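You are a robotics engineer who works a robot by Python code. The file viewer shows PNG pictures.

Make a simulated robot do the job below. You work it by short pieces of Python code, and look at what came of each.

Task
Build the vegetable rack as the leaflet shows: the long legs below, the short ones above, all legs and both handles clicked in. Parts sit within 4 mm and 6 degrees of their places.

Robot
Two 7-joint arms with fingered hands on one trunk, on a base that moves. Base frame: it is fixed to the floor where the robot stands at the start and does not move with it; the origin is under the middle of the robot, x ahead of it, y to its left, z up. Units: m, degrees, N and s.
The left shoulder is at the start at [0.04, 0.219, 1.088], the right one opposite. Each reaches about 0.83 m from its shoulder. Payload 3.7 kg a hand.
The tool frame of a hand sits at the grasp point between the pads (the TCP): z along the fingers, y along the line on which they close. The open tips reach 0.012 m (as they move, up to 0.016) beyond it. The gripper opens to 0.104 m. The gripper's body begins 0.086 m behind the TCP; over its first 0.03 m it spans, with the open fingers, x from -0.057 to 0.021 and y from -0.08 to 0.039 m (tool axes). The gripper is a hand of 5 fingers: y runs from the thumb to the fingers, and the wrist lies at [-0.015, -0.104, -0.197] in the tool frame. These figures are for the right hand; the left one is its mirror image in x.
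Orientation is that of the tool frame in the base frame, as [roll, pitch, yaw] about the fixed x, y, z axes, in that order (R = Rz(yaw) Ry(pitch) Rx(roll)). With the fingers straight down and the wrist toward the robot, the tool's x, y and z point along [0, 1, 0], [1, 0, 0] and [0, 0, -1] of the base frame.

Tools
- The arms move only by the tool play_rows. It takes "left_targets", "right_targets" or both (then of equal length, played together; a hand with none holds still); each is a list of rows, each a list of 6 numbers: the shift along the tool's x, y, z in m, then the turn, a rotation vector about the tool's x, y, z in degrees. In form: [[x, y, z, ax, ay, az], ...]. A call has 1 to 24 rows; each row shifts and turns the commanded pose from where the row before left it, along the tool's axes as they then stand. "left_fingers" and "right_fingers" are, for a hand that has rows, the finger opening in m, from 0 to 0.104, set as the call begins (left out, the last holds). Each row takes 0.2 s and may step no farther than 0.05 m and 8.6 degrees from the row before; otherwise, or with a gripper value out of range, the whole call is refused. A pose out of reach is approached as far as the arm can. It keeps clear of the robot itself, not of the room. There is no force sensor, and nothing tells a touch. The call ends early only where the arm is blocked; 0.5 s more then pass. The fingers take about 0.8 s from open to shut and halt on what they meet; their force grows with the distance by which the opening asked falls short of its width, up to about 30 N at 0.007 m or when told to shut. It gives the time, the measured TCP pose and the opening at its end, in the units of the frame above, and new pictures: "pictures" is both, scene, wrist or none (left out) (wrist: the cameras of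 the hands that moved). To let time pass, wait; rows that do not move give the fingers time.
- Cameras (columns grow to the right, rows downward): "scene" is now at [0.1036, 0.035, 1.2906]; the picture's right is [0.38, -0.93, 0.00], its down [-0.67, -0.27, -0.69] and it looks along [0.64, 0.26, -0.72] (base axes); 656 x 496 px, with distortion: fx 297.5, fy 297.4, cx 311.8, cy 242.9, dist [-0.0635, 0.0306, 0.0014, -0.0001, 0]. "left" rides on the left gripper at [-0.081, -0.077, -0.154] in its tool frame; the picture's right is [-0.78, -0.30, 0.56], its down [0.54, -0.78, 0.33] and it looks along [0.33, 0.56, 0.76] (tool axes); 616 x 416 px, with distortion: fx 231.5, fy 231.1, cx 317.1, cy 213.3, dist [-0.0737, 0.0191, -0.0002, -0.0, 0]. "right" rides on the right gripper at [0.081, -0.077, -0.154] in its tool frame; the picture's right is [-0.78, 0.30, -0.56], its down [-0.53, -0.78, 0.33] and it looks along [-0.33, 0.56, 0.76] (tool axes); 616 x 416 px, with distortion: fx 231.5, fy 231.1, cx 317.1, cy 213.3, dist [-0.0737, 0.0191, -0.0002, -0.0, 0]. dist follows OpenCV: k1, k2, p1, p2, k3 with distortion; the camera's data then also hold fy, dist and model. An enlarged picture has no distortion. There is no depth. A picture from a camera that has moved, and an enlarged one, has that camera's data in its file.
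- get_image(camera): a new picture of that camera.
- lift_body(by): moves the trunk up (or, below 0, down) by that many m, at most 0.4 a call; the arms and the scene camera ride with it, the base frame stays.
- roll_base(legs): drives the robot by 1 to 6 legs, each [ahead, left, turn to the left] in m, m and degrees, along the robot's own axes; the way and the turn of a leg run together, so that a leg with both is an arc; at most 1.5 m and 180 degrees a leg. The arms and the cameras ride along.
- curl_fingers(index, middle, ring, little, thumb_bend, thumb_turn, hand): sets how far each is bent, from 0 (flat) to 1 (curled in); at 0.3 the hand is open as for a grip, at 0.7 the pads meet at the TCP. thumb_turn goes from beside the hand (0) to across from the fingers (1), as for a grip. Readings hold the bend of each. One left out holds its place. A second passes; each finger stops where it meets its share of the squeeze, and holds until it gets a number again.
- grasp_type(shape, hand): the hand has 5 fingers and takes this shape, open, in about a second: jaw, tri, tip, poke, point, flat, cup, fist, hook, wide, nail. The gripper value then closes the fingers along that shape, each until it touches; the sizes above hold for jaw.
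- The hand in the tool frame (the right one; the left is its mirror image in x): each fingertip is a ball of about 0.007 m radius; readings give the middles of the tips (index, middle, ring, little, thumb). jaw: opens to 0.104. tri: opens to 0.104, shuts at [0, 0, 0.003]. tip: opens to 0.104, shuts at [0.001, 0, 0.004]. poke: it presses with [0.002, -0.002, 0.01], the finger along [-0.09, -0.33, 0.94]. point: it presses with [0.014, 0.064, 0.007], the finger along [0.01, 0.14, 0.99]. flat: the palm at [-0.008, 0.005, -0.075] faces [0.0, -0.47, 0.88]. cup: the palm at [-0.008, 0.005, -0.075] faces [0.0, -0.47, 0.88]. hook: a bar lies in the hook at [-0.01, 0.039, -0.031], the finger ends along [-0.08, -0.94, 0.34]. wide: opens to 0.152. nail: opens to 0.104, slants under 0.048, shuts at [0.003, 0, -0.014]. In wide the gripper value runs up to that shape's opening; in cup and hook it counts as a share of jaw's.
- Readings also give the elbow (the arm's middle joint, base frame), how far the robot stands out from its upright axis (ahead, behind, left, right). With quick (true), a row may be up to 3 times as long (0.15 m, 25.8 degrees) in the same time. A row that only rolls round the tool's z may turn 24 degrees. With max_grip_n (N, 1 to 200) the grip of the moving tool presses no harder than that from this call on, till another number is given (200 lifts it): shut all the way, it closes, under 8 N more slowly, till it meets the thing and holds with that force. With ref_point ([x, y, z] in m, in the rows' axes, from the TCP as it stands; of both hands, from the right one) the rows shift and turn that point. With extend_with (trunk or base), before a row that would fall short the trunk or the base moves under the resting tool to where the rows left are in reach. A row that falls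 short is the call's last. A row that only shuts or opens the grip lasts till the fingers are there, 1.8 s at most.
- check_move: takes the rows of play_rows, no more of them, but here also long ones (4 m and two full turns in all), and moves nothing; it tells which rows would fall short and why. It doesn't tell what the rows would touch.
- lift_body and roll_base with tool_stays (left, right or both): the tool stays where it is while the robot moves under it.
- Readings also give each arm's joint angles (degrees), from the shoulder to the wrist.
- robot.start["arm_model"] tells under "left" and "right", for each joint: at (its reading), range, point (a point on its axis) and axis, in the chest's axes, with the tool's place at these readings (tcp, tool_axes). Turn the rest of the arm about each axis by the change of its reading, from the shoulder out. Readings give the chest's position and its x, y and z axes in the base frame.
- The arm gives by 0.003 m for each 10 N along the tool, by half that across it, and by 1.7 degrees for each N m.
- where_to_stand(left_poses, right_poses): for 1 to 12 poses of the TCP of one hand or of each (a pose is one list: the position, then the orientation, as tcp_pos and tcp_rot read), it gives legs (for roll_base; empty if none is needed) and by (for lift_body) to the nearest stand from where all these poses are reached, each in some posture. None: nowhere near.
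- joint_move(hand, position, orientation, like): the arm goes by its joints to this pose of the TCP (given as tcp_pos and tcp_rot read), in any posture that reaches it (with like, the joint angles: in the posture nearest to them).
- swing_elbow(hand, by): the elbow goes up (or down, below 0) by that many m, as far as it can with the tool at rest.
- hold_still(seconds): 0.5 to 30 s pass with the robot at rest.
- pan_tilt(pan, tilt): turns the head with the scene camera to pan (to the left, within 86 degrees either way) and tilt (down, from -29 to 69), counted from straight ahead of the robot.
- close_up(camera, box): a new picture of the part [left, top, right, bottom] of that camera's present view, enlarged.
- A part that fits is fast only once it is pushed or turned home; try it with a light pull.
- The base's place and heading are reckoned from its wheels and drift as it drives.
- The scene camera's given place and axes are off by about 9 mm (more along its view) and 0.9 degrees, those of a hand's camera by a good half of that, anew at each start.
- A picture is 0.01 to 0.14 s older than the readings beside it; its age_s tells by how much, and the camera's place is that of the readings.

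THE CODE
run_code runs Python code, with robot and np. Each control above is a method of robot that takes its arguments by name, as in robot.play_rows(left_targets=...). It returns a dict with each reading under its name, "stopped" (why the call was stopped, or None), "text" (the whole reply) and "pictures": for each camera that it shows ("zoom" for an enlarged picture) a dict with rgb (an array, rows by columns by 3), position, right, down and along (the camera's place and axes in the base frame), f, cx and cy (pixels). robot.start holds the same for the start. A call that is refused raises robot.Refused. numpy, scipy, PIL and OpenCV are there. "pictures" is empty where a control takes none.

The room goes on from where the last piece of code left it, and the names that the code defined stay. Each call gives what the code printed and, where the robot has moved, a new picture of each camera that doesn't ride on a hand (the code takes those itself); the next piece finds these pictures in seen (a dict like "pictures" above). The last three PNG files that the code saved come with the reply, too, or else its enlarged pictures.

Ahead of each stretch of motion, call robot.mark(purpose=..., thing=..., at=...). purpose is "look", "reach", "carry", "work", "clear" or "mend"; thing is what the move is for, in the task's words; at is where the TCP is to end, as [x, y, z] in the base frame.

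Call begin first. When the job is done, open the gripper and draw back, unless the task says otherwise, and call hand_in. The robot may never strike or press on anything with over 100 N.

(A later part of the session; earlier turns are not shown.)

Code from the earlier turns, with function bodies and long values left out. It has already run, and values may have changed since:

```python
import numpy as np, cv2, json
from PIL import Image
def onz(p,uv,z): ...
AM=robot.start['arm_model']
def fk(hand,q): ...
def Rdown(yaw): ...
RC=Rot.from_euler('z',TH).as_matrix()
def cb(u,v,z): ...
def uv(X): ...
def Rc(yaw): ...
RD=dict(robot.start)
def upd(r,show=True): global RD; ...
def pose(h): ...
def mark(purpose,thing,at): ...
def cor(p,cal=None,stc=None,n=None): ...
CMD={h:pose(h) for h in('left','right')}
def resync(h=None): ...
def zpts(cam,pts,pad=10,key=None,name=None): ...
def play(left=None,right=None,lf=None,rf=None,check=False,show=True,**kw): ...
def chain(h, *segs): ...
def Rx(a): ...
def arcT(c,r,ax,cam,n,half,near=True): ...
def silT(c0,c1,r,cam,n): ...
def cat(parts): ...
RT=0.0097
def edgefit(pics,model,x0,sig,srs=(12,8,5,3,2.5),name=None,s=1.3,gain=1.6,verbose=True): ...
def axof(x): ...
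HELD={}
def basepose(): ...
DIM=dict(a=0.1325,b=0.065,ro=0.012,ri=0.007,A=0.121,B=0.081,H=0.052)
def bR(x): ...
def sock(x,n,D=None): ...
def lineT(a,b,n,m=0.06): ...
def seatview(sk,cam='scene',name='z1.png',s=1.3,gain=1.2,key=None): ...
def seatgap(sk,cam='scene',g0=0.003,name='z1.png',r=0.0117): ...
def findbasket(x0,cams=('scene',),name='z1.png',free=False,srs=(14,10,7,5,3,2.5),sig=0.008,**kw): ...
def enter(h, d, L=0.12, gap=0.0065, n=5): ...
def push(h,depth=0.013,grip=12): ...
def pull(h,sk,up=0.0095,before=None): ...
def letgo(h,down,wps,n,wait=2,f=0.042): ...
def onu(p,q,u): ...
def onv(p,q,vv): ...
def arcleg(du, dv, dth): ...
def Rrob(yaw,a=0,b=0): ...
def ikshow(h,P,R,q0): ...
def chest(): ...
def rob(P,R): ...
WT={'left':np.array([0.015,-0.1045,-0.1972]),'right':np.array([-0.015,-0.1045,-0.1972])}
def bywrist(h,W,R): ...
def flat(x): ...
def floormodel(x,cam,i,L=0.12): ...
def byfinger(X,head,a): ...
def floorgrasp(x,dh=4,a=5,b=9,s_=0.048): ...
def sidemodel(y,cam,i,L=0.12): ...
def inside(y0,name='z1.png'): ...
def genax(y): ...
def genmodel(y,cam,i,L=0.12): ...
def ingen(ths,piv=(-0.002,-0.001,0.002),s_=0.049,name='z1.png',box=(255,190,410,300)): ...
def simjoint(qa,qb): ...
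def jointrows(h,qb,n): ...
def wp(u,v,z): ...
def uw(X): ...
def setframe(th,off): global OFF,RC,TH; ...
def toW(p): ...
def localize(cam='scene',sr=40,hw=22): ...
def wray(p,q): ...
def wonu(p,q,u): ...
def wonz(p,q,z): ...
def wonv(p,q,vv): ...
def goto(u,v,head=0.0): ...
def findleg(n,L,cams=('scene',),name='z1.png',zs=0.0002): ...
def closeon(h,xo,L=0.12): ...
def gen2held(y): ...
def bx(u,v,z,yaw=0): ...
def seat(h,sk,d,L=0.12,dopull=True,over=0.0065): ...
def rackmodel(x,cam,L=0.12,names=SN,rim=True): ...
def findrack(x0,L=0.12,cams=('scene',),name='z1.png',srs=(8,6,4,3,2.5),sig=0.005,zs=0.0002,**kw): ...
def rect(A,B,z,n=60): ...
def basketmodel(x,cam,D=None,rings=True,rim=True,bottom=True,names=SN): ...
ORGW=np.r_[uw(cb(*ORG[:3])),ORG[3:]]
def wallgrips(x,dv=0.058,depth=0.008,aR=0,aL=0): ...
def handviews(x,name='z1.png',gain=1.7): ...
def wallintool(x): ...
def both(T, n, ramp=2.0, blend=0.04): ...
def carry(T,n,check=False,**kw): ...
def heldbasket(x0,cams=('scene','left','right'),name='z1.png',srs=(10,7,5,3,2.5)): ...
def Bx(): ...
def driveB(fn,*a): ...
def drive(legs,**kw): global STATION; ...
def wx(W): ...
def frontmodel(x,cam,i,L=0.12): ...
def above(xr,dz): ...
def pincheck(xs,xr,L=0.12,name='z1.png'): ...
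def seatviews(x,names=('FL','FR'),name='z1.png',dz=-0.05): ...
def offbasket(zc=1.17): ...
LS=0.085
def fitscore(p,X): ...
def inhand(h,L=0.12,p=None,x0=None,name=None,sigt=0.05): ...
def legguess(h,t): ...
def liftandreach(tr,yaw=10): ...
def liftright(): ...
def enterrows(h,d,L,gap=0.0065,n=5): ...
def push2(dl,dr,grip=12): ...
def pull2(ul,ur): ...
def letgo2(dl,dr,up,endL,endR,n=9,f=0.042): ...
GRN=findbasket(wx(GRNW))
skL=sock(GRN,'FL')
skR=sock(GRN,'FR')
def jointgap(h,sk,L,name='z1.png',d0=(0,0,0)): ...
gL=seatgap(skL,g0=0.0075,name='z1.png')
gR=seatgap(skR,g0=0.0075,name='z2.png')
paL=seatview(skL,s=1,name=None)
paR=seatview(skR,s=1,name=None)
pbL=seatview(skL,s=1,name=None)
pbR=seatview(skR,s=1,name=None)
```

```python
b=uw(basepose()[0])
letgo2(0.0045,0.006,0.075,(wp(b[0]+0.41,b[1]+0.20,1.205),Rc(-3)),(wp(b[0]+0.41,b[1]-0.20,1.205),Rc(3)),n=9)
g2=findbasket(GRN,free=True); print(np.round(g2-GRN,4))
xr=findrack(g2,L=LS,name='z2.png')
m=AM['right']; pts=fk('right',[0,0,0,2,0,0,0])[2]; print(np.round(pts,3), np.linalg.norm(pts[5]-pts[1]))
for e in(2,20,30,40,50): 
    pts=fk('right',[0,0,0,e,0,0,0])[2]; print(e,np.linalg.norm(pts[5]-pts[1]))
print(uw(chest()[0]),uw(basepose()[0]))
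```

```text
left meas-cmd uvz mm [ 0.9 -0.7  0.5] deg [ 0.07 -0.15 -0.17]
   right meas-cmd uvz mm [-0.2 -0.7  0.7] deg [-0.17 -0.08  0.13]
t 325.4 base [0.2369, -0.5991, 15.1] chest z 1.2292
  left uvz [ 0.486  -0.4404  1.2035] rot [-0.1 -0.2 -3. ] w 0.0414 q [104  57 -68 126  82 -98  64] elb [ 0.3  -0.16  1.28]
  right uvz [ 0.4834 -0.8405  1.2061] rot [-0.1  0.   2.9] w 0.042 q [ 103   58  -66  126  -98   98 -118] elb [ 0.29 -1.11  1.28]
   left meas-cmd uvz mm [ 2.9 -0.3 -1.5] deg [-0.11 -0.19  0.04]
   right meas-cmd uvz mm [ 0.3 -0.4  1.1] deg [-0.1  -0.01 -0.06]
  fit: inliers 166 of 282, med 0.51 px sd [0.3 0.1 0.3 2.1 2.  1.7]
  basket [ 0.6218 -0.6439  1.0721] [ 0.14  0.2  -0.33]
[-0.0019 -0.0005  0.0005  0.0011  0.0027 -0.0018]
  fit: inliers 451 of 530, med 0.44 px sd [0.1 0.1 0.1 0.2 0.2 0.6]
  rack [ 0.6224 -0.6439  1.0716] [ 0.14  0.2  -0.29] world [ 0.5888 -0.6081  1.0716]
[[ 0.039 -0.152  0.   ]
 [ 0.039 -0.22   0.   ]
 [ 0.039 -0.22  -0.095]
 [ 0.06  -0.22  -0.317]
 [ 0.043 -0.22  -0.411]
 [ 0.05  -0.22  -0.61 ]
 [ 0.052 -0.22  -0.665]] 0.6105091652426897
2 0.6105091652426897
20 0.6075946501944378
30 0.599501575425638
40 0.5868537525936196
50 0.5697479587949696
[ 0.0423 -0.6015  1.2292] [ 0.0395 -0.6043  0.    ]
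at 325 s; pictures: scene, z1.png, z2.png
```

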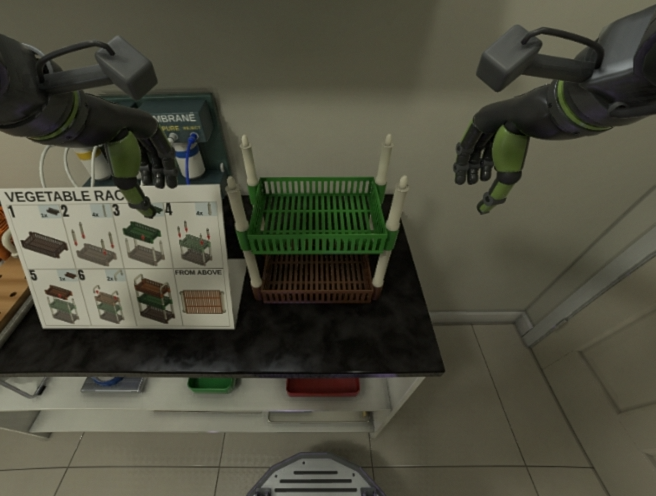

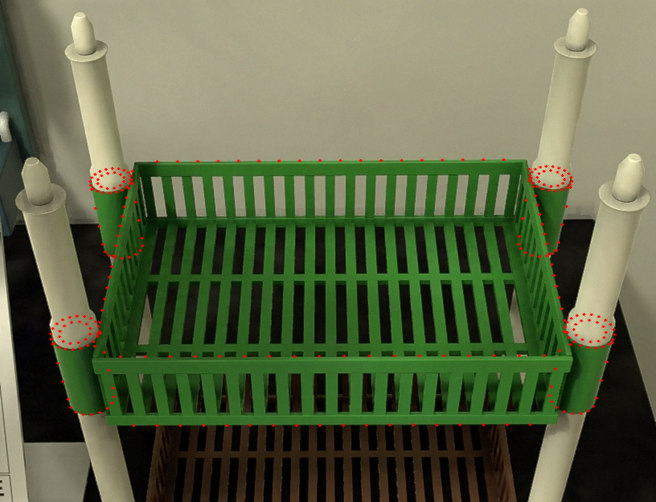

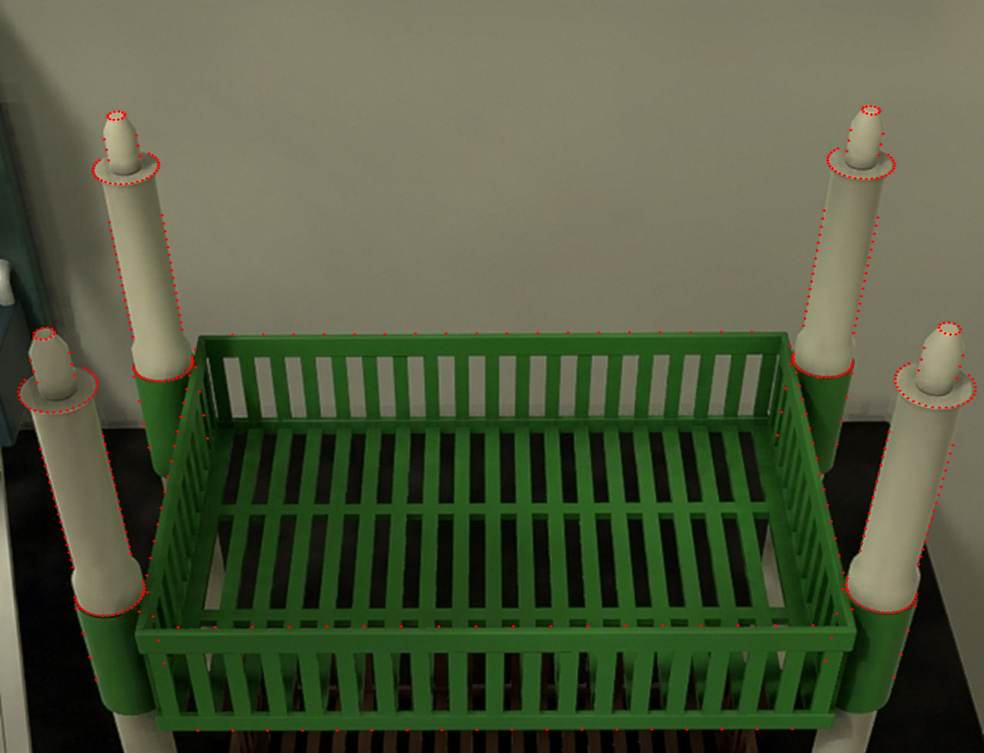

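```python
GRNW=np.r_[uw(cb(*xr[:3])),0,0,xr[5]]
print(WT)
xo_=wx(ORGW)
for bu,bv in((0.06,0.335),(0.07,0.335),(0.06,0.37)):
  for cz in(1.229,1.15):
    for aR in(0,-10,-15):
        g=wallgrips(xo_,aR=aR); P,R=g['right']; W=uw(P+R@WT['right']); S=np.array([bu+0.042,bv-0.22,cz])
        g2_=g['left']; W2=uw(g2_[0]+g2_[1]@WT['left']); S2=np.array([bu+0.042,bv+0.22,cz])
        print(bu,bv,cz,aR,np.round(W,3),round(np.linalg.norm(W-S),3),round(np.linalg.norm(W2-S2),3))
```

```text
{'left': array([ 0.015 , -0.1045, -0.1972]), 'right': array([-0.015 , -0.1045, -0.1972])}
0.06 0.335 1.229 0 [0.686 0.265 1.094] 0.618 0.462
0.06 0.335 1.229 -10 [0.654 0.265 1.073] 0.593 0.462
0.06 0.335 1.229 -15 [0.639 0.265 1.06 ] 0.582 0.462
0.06 0.335 1.15 0 [0.686 0.265 1.094] 0.606 0.445
0.06 0.335 1.15 -10 [0.654 0.265 1.073] 0.577 0.445
0.06 0.335 1.15 -15 [0.639 0.265 1.06 ] 0.565 0.445
0.07 0.335 1.229 0 [0.686 0.265 1.094] 0.609 0.453
0.07 0.335 1.229 -10 [0.654 0.265 1.073] 0.583 0.453
0.07 0.335 1.229 -15 [0.639 0.265 1.06 ] 0.573 0.453
0.07 0.335 1.15 0 [0.686 0.265 1.094] 0.596 0.436
0.07 0.335 1.15 -10 [0.654 0.265 1.073] 0.567 0.436
0.07 0.335 1.15 -15 [0.639 0.265 1.06 ] 0.555 0.436
0.06 0.37 1.229 0 [0.686 0.265 1.094] 0.611 0.474
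0.06 0.37 1.229 -10 [0.654 0.265 1.073] 0.585 0.474
0.06 0.37 1.229 -15 [0.639 0.265 1.06 ] 0.574 0.474
0.06 0.37 1.15 0 [0.686 0.265 1.094] 0.598 0.458
0.06 0.37 1.15 -10 [0.654 0.265 1.073] 0.569 0.458
0.06 0.37 1.15 -15 [0.639 0.265 1.06 ] 0.556 0.458
at 325 s; pictures: none, as the robot has not moved
```

```python
THING='orange basket'
mark('reach',THING,wp(0.624,0.396,0.897))
goto(0.062,0.345); upd(robot.pan_tilt(pan=-4,tilt=52),False); resync(); localize(sr=55)
ORG=findbasket(wx(ORGW)); print(uw(cb(*ORG[:3])))
```

```text
t 330.7 base [0.0025, 0.3602, 13.9] chest z 1.2302
  left uvz [0.5111 0.5355 1.2037] rot [-0.1 -0.3 -4.4] w 0.0414 q [104  57 -68 126  82 -98  64] elb [0.33 0.82 1.28]
  right uvz [0.4986 0.135  1.2061] rot [-0.2 -0.1  1.6] w 0.042 q [ 103   58  -66  126  -98   98 -118] elb [ 0.3  -0.14  1.28]
  base world [0.0624 0.3829] station 17
localize: 63 features, med 0.21 px; TH 14.03 OFF [ 0.031  -0.0159] base in world [0.0635 0.3714] heading -0.1
  fit: inliers 204 of 282, med 0.70 px sd [0.1 0.1 0.1 0.1 0.1 0.9]
  basket [0.734  0.3144 0.9047] [ 0.   -0.    0.19]
[0.7077 0.3373 0.9047]
at 332 s; pictures: scene, z1.png
```

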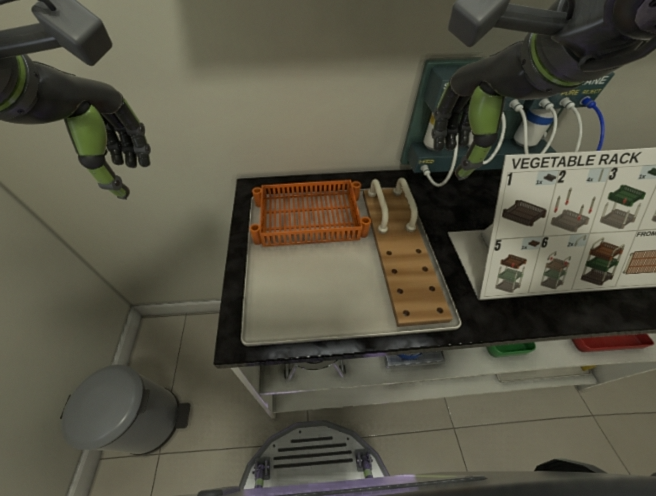

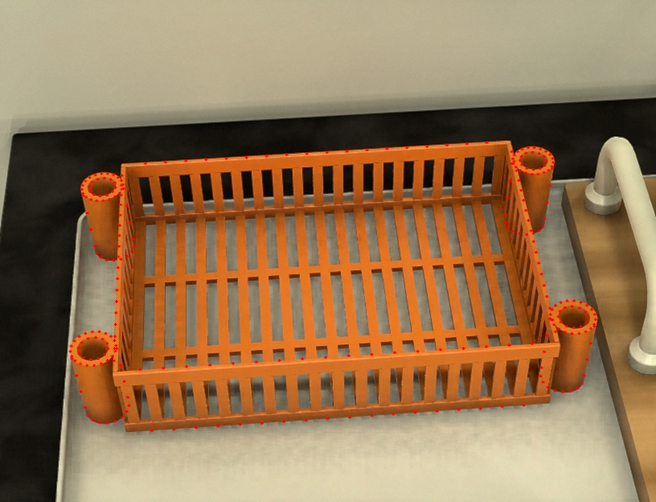

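```python
HV17=zpts('scene',[wp(u,v,z) for u in(0.61,0.78) for v in(0.075,0.18) for z in(0.87,0.95)],10); HV17W=toW(HV17)
ps=seen['scene']; ps['cam']='scene'
try:
    print('left wall',uw(onz(cor(ps),np.array([128,308.]),0.0)),uw(onz(cor(ps),np.array([80,480.]),0.0)))
except Exception as e: print(e)
def wallgrips2(x,dvl=0.058,dvr=0.072,depth=0.008,aR=-10):
    R=bR(x); c=cb(*x[:3]); w=DIM['B']-0.0015
    return {'left':(c+R@[-w+0.0005,dvl,-depth],R@Rdown(0)),'right':(c+R@[w+0.0005,-dvr,-depth],R@Rdown(0)@Rx(aR))}
G=wallgrips2(ORG); print({h:(np.round(uw(G[h][0]),4),np.round(uv(G[h][1][:,2]),3)) for h in G})
hov=0.022
wl=chain('left',([(G['left'][0]+[0,0,0.10],G['left'][1]),(G['left'][0]+[0,0,hov],G['left'][1])],14,0.07))
wr=chain('right',([(G['right'][0]+cb(-0.01,0,0.10),G['right'][1]),(G['right'][0]+[0,0,hov],G['right'][1])],14,0.07))
r=play(wl+[G['left']],wr+[G['right']],check=True)
```

```text
left wall [0.936  1.3097 0.    ] [0.2126 1.2708 0.    ]
{'left': (array([0.6246, 0.3951, 0.8967]), array([ 0.,  0., -1.])), 'right': (array([0.792 , 0.2656, 0.8967]), array([ 0.174,  0.001, -0.985]))}
every row is in reach
left fingertips at the last pose, as now bent (base frame): [[0.571, 0.52, 0.893], [0.566, 0.537, 0.893], [0.563, 0.553, 0.897], [0.561, 0.569, 0.909], [0.514, 0.512, 0.894]]
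right fingertips at the last pose, as now bent (base frame): [[0.762, 0.447, 0.898], [0.766, 0.43, 0.898], [0.77, 0.415, 0.903], [0.774, 0.4, 0.915], [0.708, 0.428, 0.889]]
at 332 s; pictures: scene, 721_zoom.png
```

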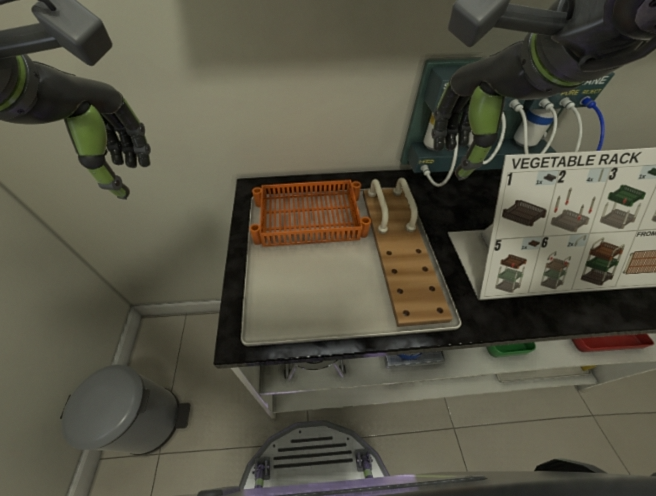

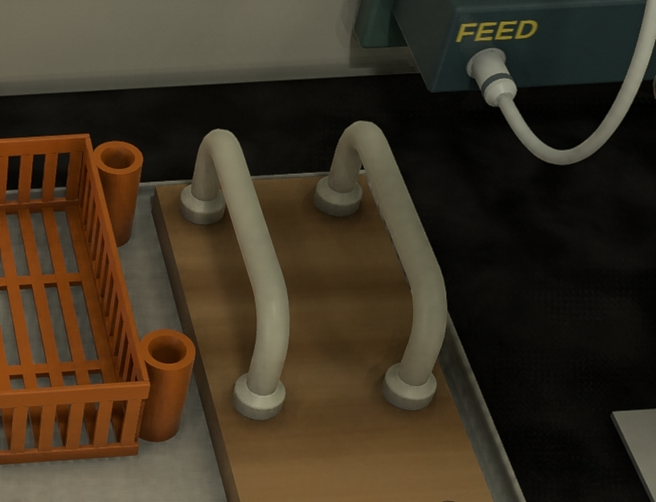

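```python
mark('reach',THING,G['left'][0])
wl=chain('left',([(G['left'][0]+[0,0,0.10],G['left'][1]),G['left']],16,0.06))
wr=chain('right',([(G['right'][0]+cb(-0.004,0,0.10),G['right'][1]),G['right']],16,0.06))
play(wl,wr,lf=0.028,rf=0.028)
ORG2=heldbasket(ORG,name='z2.png'); wallintool(ORG2); handviews(ORG2)
```

```text
t 335.9 base [0.0026, 0.3598, 13.9] chest z 1.232
  left uvz [0.6502 0.3715 0.898 ] rot [ 0.1  0.  -0. ] w 0.0276 q [ 74  19 -92  87  38 -71  79] elb [0.42 0.65 1.14]
  right uvz [0.8183 0.2425 0.8981] rot [-0.1 -9.9  0.3] w 0.0271 q [  73   11  -86   44 -139   43 -127] elb [0.43 0.09 1.14]
   left meas-cmd uvz mm [-0.6 -0.6  1.3] deg [ 0.1   0.   -0.22]
   right meas-cmd uvz mm [ 0.1 -0.1  1.4] deg [-0.1   0.1   0.08]
  fit: inliers 342 of 828, med 0.54 px sd [0.1 0.1 0.1 1.3 1.2 0.9]
  held basket [0.7317 0.3143 0.9073] [-0.41 -0.08 -0.19] vs expected mm [-2.3 -0.1  2.6]
left TCP in basket frame [-81.7  57.1  -8.7] off wall mm 1.8
right TCP in basket frame [ 86.9 -71.4  -9.8] off wall mm 3.4
at 336 s; pictures: scene, z2.png, z1.png
```

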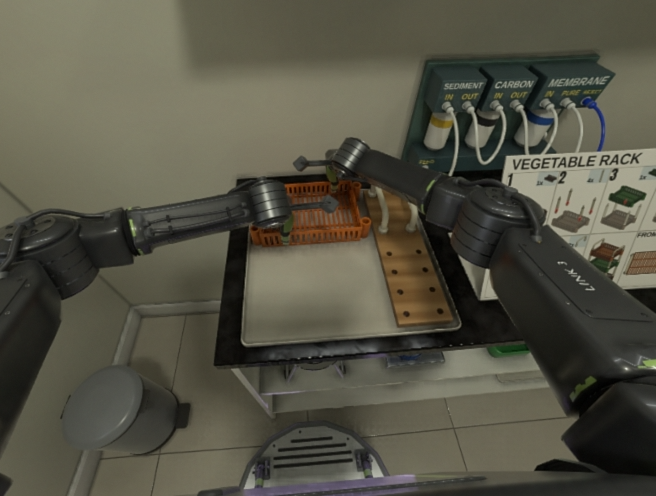

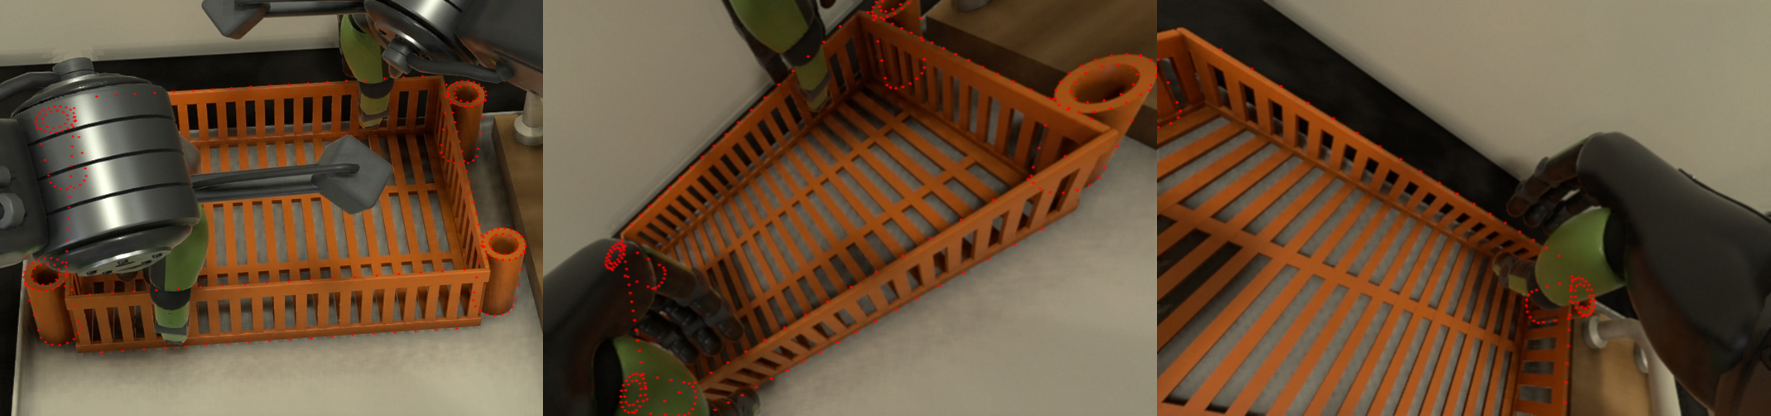

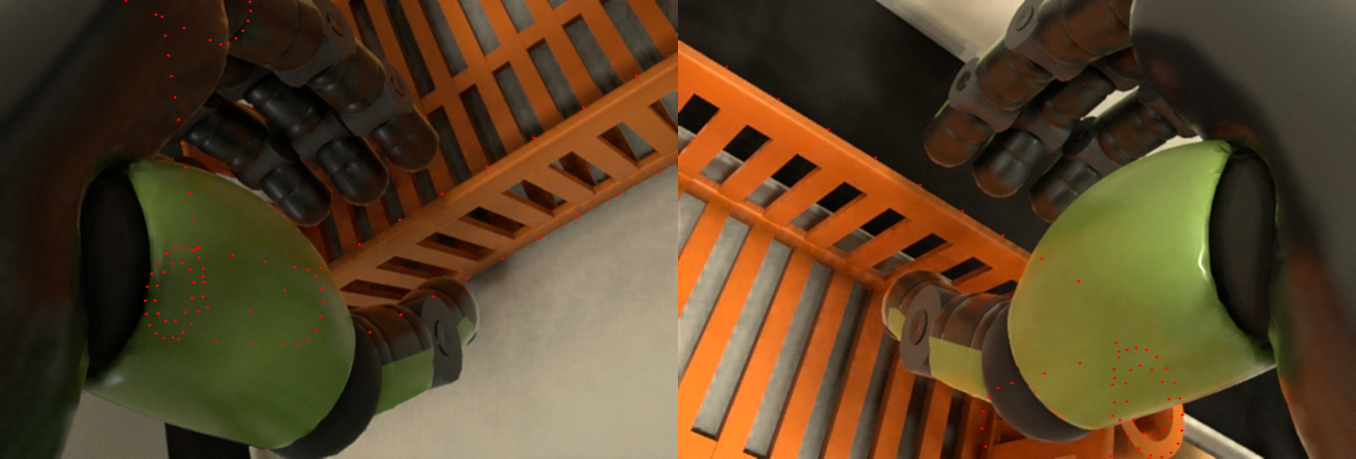

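```python
pl,Rl=CMD['left']; pr,Rr=CMD['right']
pl1=pl+cb(-0.0003,0,-0.0005); pr1=pr+cb(-0.0022,0,-0.0003)
play([((pl+pl1)/2,Rl)]+[(pl1,Rl)]*4,[((pr+pr1)/2,Rr)]+[(pr1,Rr)]*4,lf=0.0,rf=0.0,max_grip_n=12)
print(RD['left_fingertips'],RD['right_fingertips'])
ORG3=heldbasket(ORG2,name='z2.png'); wallintool(ORG3); handviews(ORG3)
```

```text
t 337.4 base [0.0026, 0.3598, 13.9] chest z 1.232
  left uvz [0.6523 0.3719 0.8962] rot [ 0.1  0.  -0.1] w 0.0028 q [ 74  19 -92  87  38 -71  78] elb [0.42 0.65 1.14]
  right uvz [0.8165 0.2434 0.8972] rot [-0.2 -9.9  0.4] w 0.0002 q [  73   12  -86   46 -140   43 -126] elb [0.43 0.08 1.14]
   left meas-cmd uvz mm [ 1.8 -0.1  0. ] deg [ 0.1   0.   -0.32]
   right meas-cmd uvz mm [0.5 0.8 0.8] deg [-0.2   0.1   0.18]
[[-0.0056, 0.0034, 0.0021], [0.0109, 0.005, 0.0026], [0.0282, 0.0034, 0.0005], [0.043, 0.004, -0.0123], [0.0003, -0.0083, 0.0015]] [[0.0057, 0.0047, 0.0039], [-0.0108, 0.0063, 0.004], [-0.0278, 0.0049, 0.0006], [-0.0429, 0.0044, -0.0113], [0.0, -0.0093, 0.0032]]
  fit: inliers 344 of 828, med 0.74 px sd [0.1 0.1 0.1 1.2 1.2 0.9]
  held basket [0.7314 0.3145 0.9082] [-0.2   0.12 -0.43] vs expected mm [-0.3  0.3  1. ]
left TCP in basket frame [-79.6  56.9 -12. ] off wall mm 3.9
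right TCP in basket frame [ 85.6 -70.5 -11.1] off wall mm 2.1
at 337 s; pictures: scene, z2.png, z1.png
```

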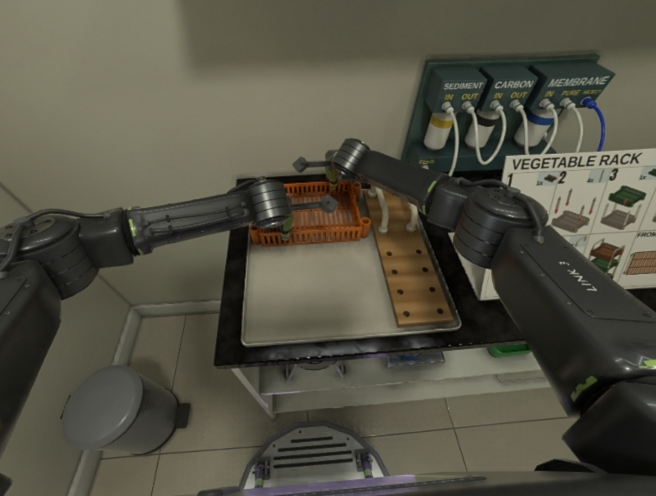

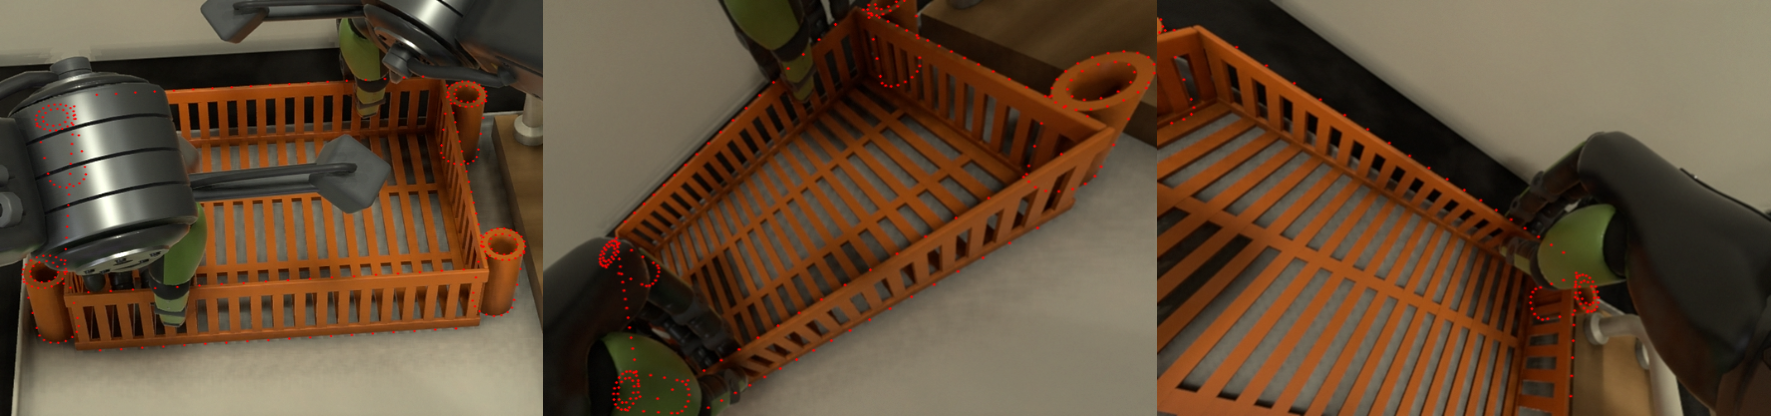

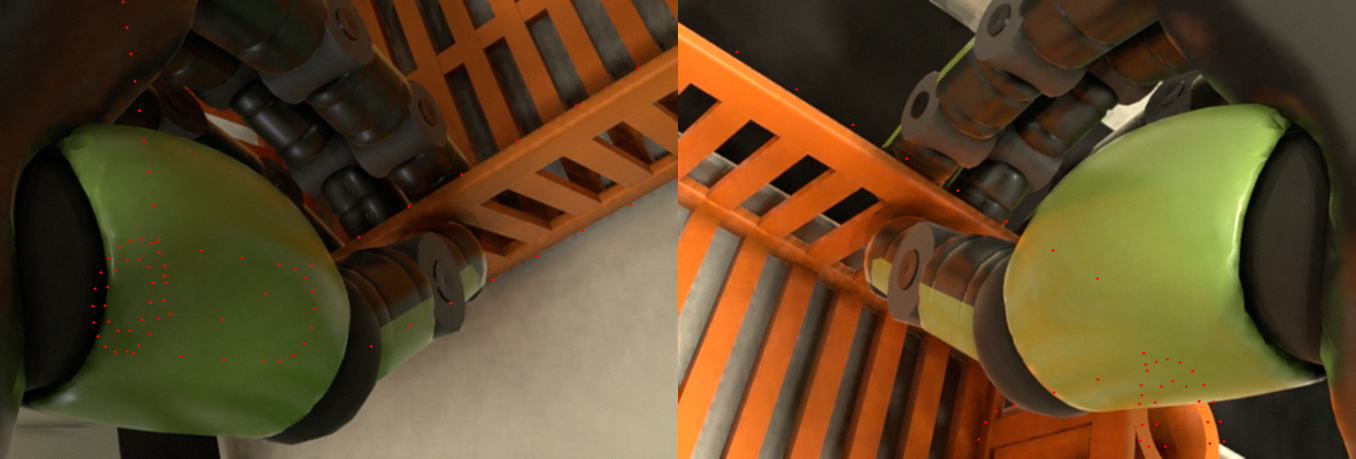

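```python
xb=np.r_[0.7330,0.3144,0.9055,0,0,-0.002]
CMD['B']=(cb(*xb[:3]),bR(xb)); b=uw(basepose()[0])
T=[(CMD['B'][0]+[0,0,0.07],CMD['B'][1]),(wp(0.575,b[1]-0.01,1.245),RC@np.eye(3))]
r=carry(T,18,check=True)
```

```text
every row is in reach
left fingertips at the last pose, as now bent (base frame): [[0.412, 0.506, 1.233], [0.409, 0.522, 1.233], [0.404, 0.538, 1.235], [0.4, 0.553, 1.248], [0.398, 0.508, 1.234]]
right fingertips at the last pose, as now bent (base frame): [[0.604, 0.434, 1.234], [0.609, 0.418, 1.234], [0.612, 0.401, 1.237], [0.612, 0.385, 1.25], [0.592, 0.425, 1.233]]
at 337 s; pictures: scene
```

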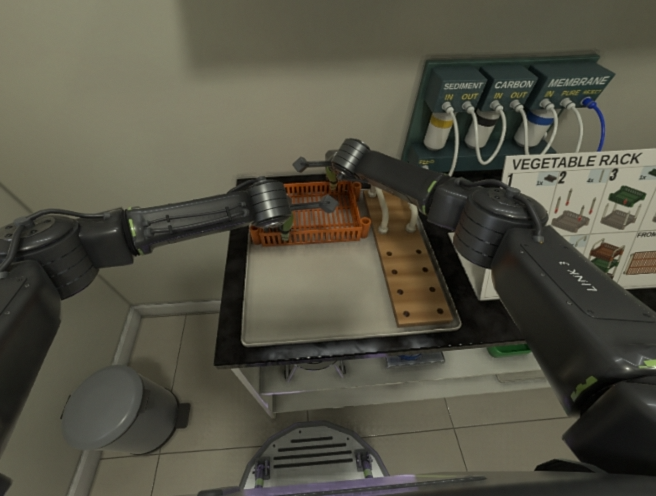

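```python
mark('carry',THING,wp(0.506,-0.55,1.2))
carry(T,18)
upd(robot.pan_tilt(pan=0,tilt=42),False)
xs=heldbasket(Bx(),name='z1.png'); wallintool(xs)
```

```text
t 341.5 base [0.0026, 0.3598, 13.9] chest z 1.2311
  left uvz [0.52   0.3974 1.2363] rot [ 0.1  0.1 -0.1] w 0.0019 q [ 115   27  -77  110   82 -101   81] elb [0.39 0.69 1.36]
  right uvz [0.6855 0.2683 1.2379] rot [-0.1 -9.8  0.5] w 0.0002 q [ 104   24  -74   86 -120   88 -122] elb [0.41 0.02 1.3 ]
   left meas-cmd uvz mm [1.4 1.4 0.6] deg [ 0.1   0.1  -0.43]
   right meas-cmd uvz mm [1.1 1.5 2. ] deg [-0.1   0.2   0.17]
  fit: inliers 317 of 828, med 0.81 px sd [0.1 0.1 0.1 1.  1.1 1. ]
  held basket [0.6014 0.3374 1.2473] [ 1.03 -0.57  0.32] vs expected mm [ 0.2 -1.   2.3]
left TCP in basket frame [-81.3  59.9 -10.7] off wall mm 2.2
right TCP in basket frame [ 83.6 -69.8  -8.8] off wall mm 0.1
at 343 s; pictures: scene, z1.png
```

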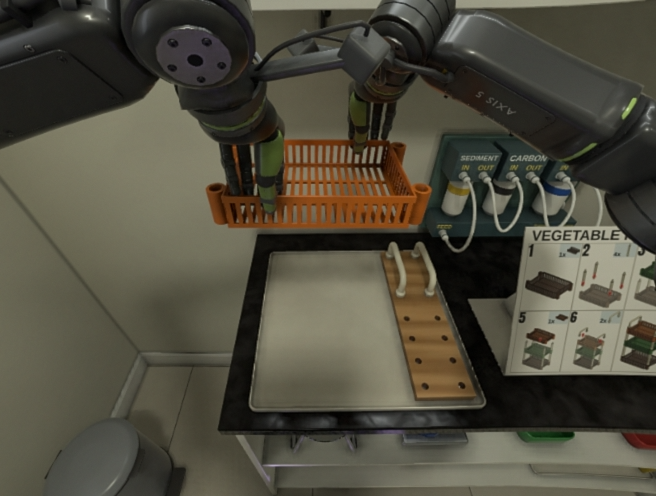

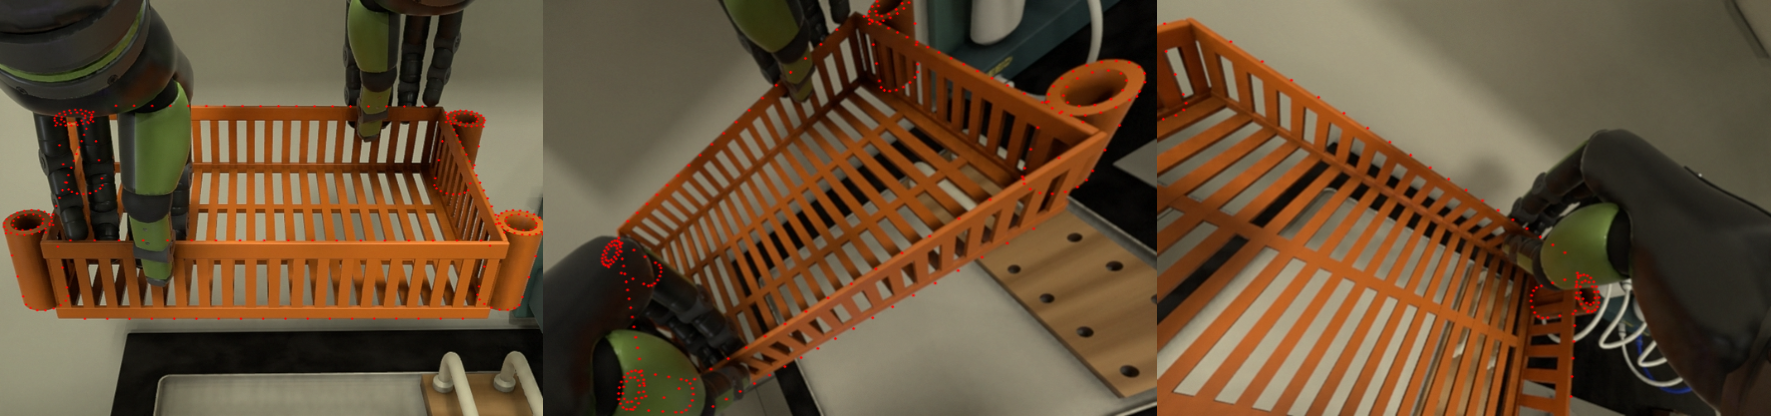

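```python
CMD['B']=(cb(*xs[:3]),bR(xs))
driveB(goto,0.04,-0.597)
localize(sr=55)
xs=heldbasket(Bx(),name='z1.png'); wallintool(xs)
print(uw(cb(*xs[:3])))
```

```text
t 347.9 base [0.2268, -0.5993, 13.6] chest z 1.2301
  left uvz [ 0.504  -0.5919  1.2371] rot [ 0.2  0.1 -0.1] w 0.0019 q [ 115   27  -77  111   82 -101   81] elb [ 0.38 -0.29  1.36]
  right uvz [ 0.6713 -0.7191  1.2382] rot [-0.  -9.9  0.4] w 0.0002 q [ 104   24  -74   86 -120   88 -122] elb [ 0.4  -0.97  1.31]
  base world [ 0.0485 -0.6134] station 18
localize: 67 features, med 0.24 px; TH 12.97 OFF [ 0.0454 -0.0313] base in world [ 0.0492 -0.5942] heading 0.6
  fit: inliers 310 of 828, med 0.61 px sd [0.1 0.1 0.1 1.  1.  1.1]
  held basket [ 0.597  -0.639   1.2472] [ 1.11 -0.59  1.3 ] vs expected mm [-1.   1.  -0.6]
left TCP in basket frame [-81.   58.1 -10.4] off wall mm 2.5
right TCP in basket frame [ 85.7 -69.8  -8.6] off wall mm 2.2
[ 0.5598 -0.5983  1.2472]
at 348 s; pictures: scene, z1.png
```

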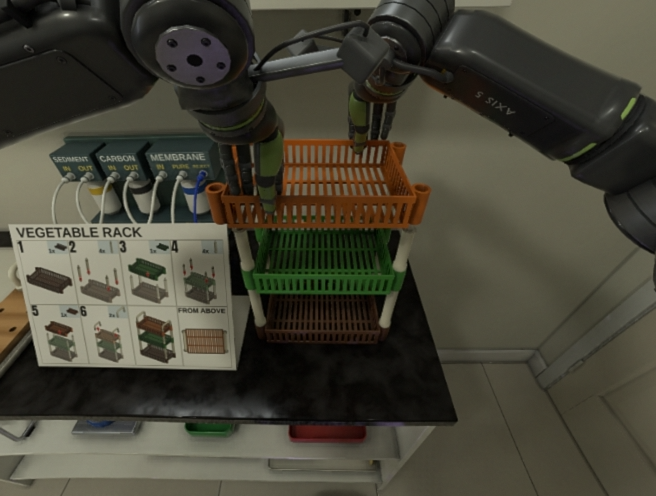

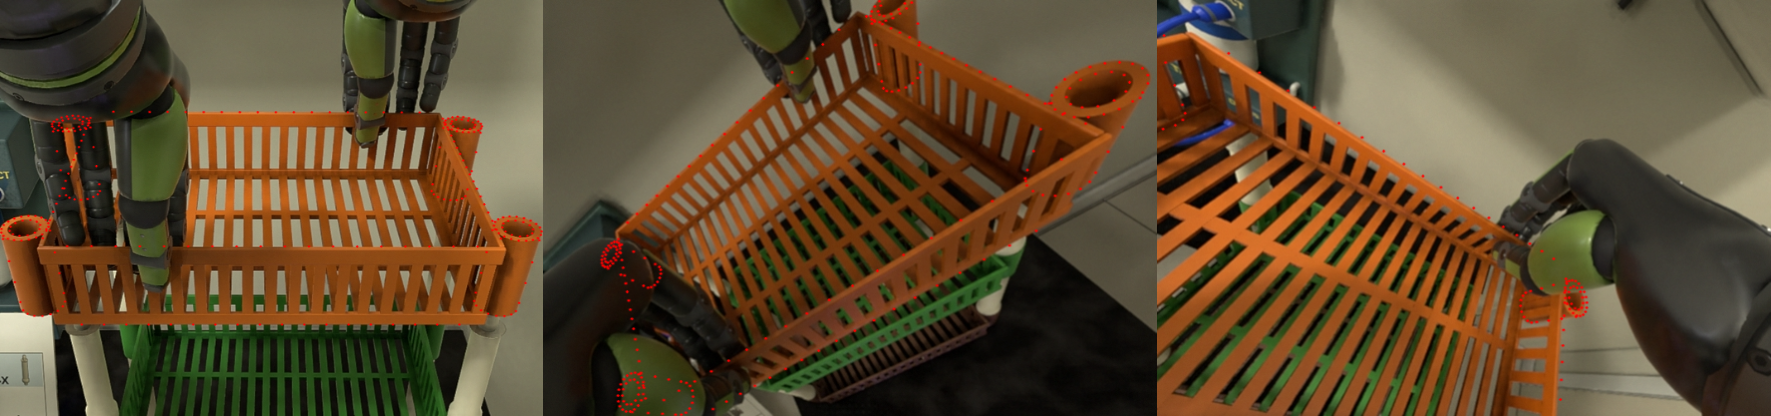

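```python
def frontS(x,cam,i):
    R=bR(x); z=R[:,2]; c=cb(*x[:3]); parts=[]
    for n in('FL','FR'):
        s=sock(x,n); parts+=[silT(s+z*0.015,s+z*0.072,RT,cam,14),arcT(s,0.0117,z,cam,16,90),silT(s-z*0.004,s-z*0.04,DIM['ro'],cam,4),arcT(s+z*LS,0.0115,z,cam,10,70)]
    parts.append(lineT(c+R@[-DIM['B'],-DIM['A'],-0.05],c+R@[-DIM['B'],DIM['A'],-0.05],20))
    parts.append(lineT(c+R@[-DIM['B']+0.0027,-DIM['A'],-0.0002],c+R@[-DIM['B']+0.0027,DIM['A'],-0.0002],20)); return cat(parts)
x0=wx(GRNW); Gp=np.array([sock(x0,n)+[0,0,dz] for n in('FL','FR') for dz in(-0.055,LS+0.03)])
pF=cor(zpts('scene',Gp,8))
xr=edgefit([pF],frontS,x0,[.004,.004,.0002,.0002,.0002,.01],srs=(8,6,4,3,2.5),name='z1.png',s=1.5,gain=1.3)
print(xr,np.round((xr-x0)*1e3,1))
```

```text
fit: inliers 155 of 164, med 0.26 px sd [0.2 0.1 0.2 0.2 0.2 1.3]
[ 0.6261 -0.6486  1.0715  0.      0.     -0.0057] [ 0.1  0.3 -0.1  0.   0.  -0.7]
at 348 s; pictures: z1.png
```

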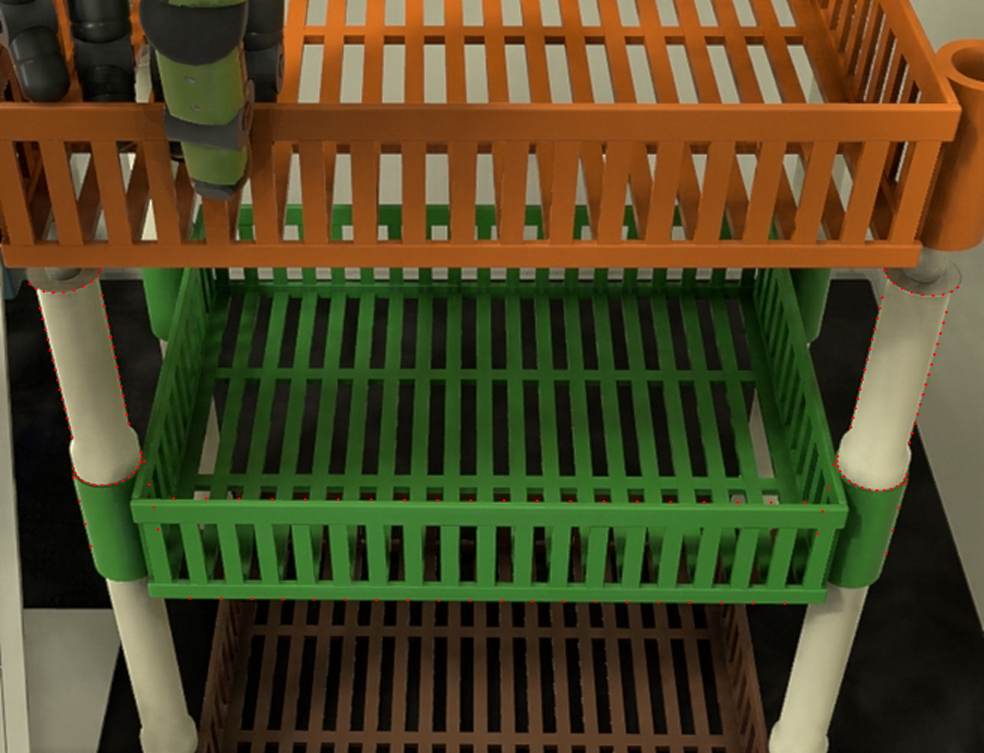

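```python
CMD['B']=(cb(*xs[:3]),bR(xs))
T=[above(xr,LS+0.0195+0.05+0.016),above(xr,LS+0.0195+0.05+0.007)]
o,last=both(T,5,blend=0.008); play(o['left'],o['right'],show=False); CMD['B']=last
xs=heldbasket(Bx(),name='z2.png'); pincheck(xs,xr,L=LS)
```

```text
left meas-cmd uvz mm [-0.7  2.3  0.7] deg [ 0.11  0.   -0.42]
   right meas-cmd uvz mm [0.2 4.9 2.5] deg [-0.39  0.2   0.18]
  fit: inliers 333 of 828, med 0.66 px sd [0.1 0.1 0.1 1.  1.1 1. ]
  held basket [ 0.6248 -0.6467  1.2323] [-0.43 -0.36 -0.34] vs expected mm [-1.3  1.9 -0.7]
   FL pin-hole uvz mm [ 0.9 -1.5 -5. ]
   BL pin-hole uvz mm [ 0.9 -1.5 -5.8]
   BR pin-hole uvz mm [ 1.  -1.5 -7.7]
   FR pin-hole uvz mm [ 1.  -1.5 -6.9]
at 350 s; pictures: scene, z2.png, z1.png
```

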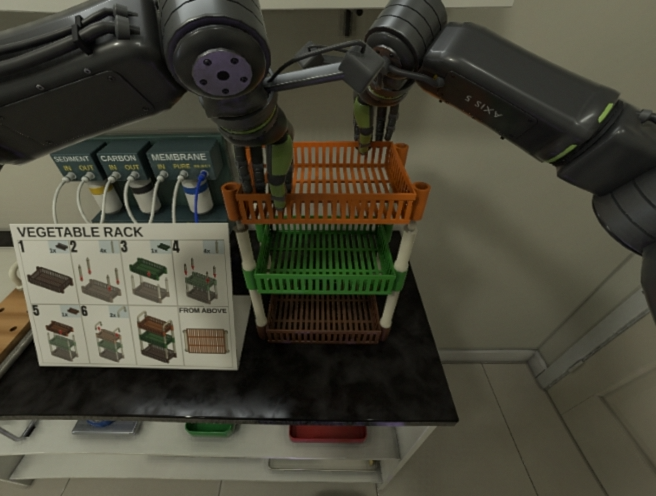

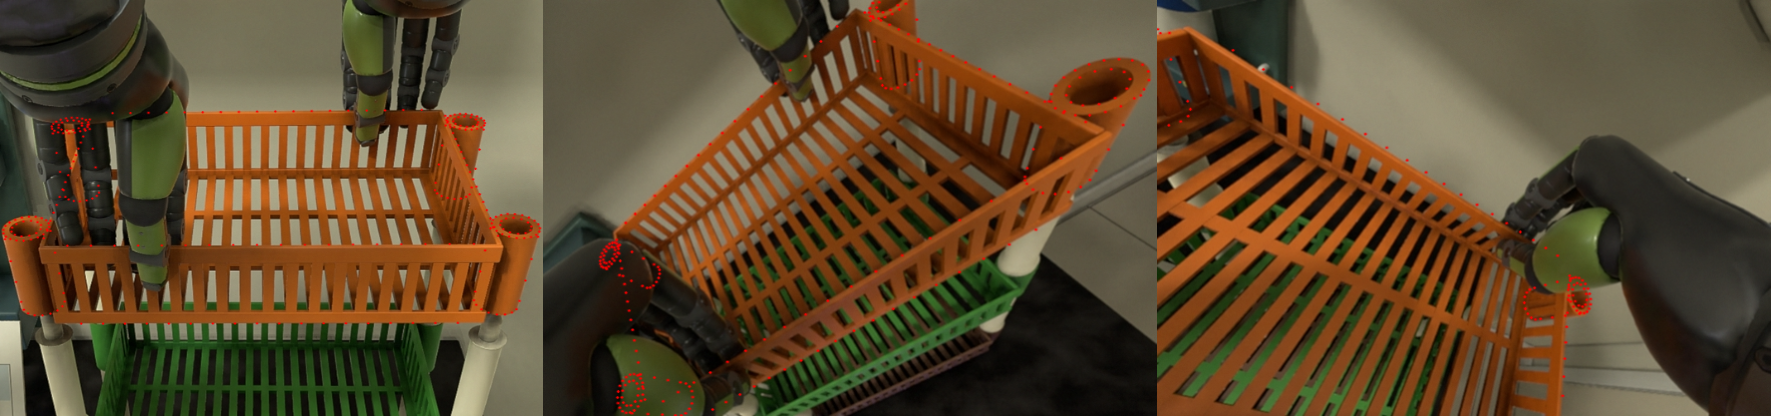

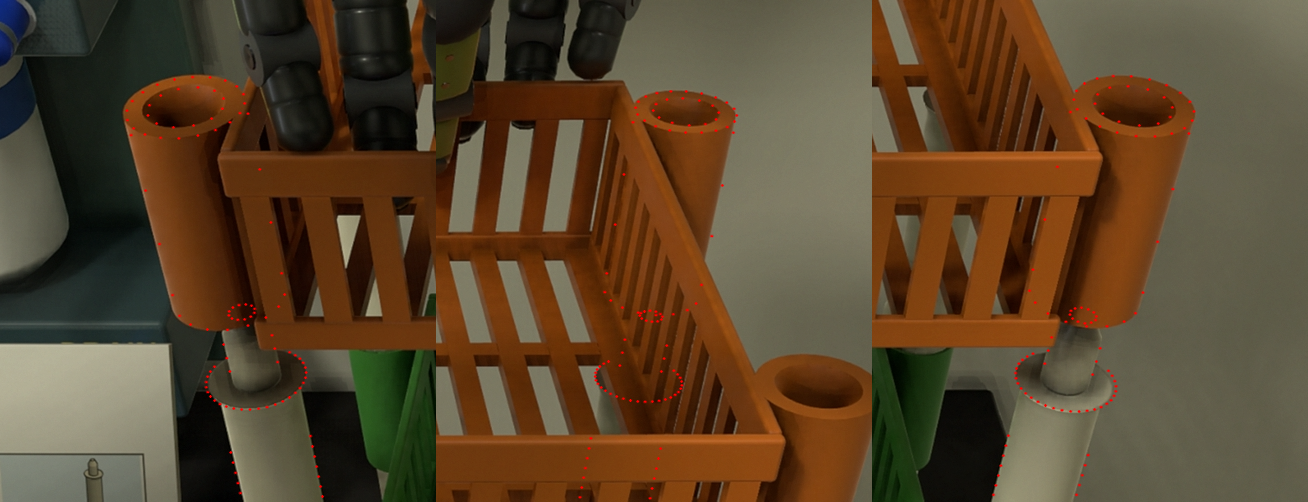

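```python
xs2=xs.copy(); xs2[5]+=0.002; xs2[1]+=0.0003
CMD['B']=(cb(*xs2[:3]),bR(xs2))
T=[above(xr,LS+0.0195+0.05+0.002),above(xr,LS+0.05-0.0015)]
o,last=both(T,6,blend=0.003); play(o['left'],o['right'],show=False); CMD['B']=last
xs=heldbasket(Bx(),name='z2.png'); seatviews(xs); print(np.round((xs-np.r_[xr[:2],xr[2]+LS+0.05,xr[3:]])*1e3,1))
```

```text
left meas-cmd uvz mm [-0.5  3.1  0.4] deg [ 0.08 -0.26 -0.42]
   right meas-cmd uvz mm [1.1 5.  3.6] deg [-0.32 -0.26 -0.02]
  fit: inliers 372 of 828, med 0.50 px sd [0.1 0.1 0.1 1.  1.  0.9]
  held basket [ 0.626  -0.6483  1.2057] [-0.11  0.02 -0.43] vs expected mm [-0.1  0.3  0.8]
[-0.1  0.3 -0.7 -2.   0.4 -1.8]
at 351 s; pictures: scene, z2.png, z1.png
```

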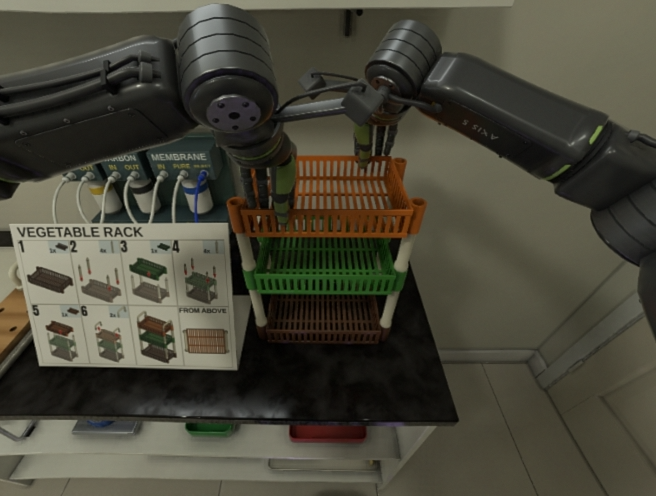

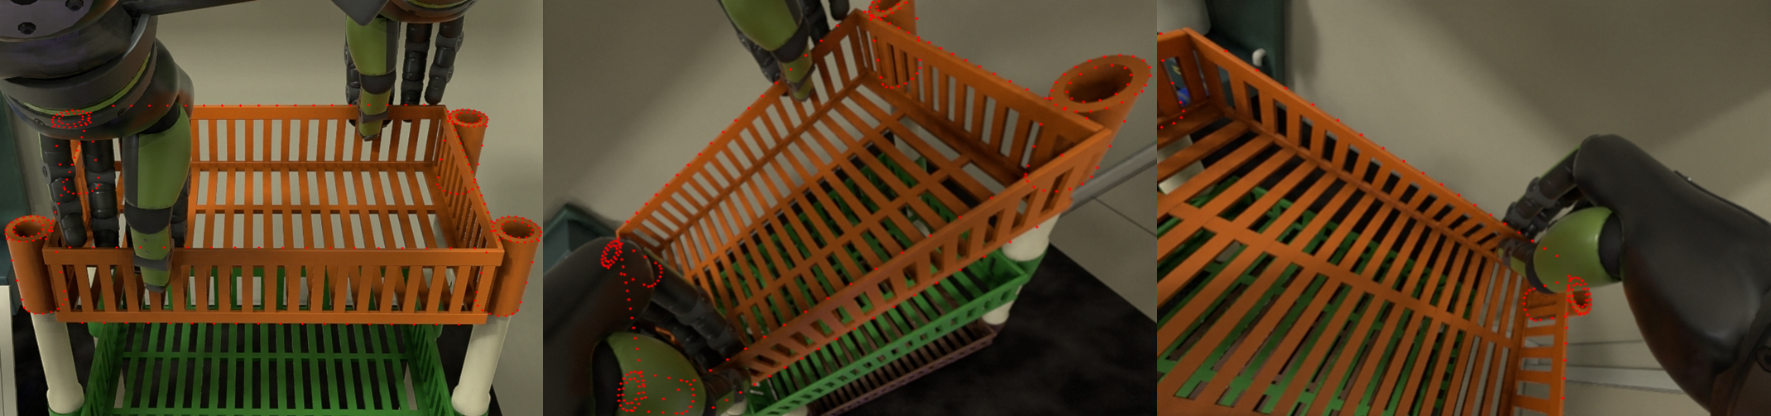

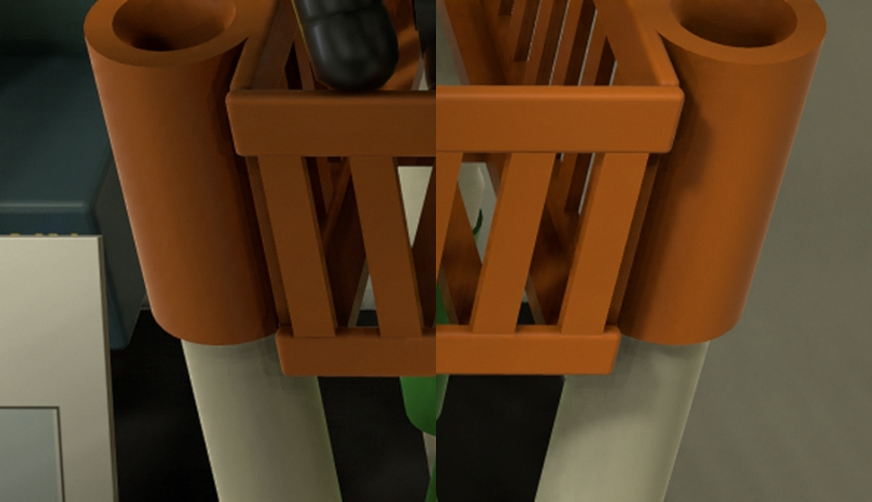

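```python
TOPW=np.r_[uw(cb(*xs[:3])),0,0,xs[5]]
```

```text
at 351 s; pictures: none, as the robot has not moved
```

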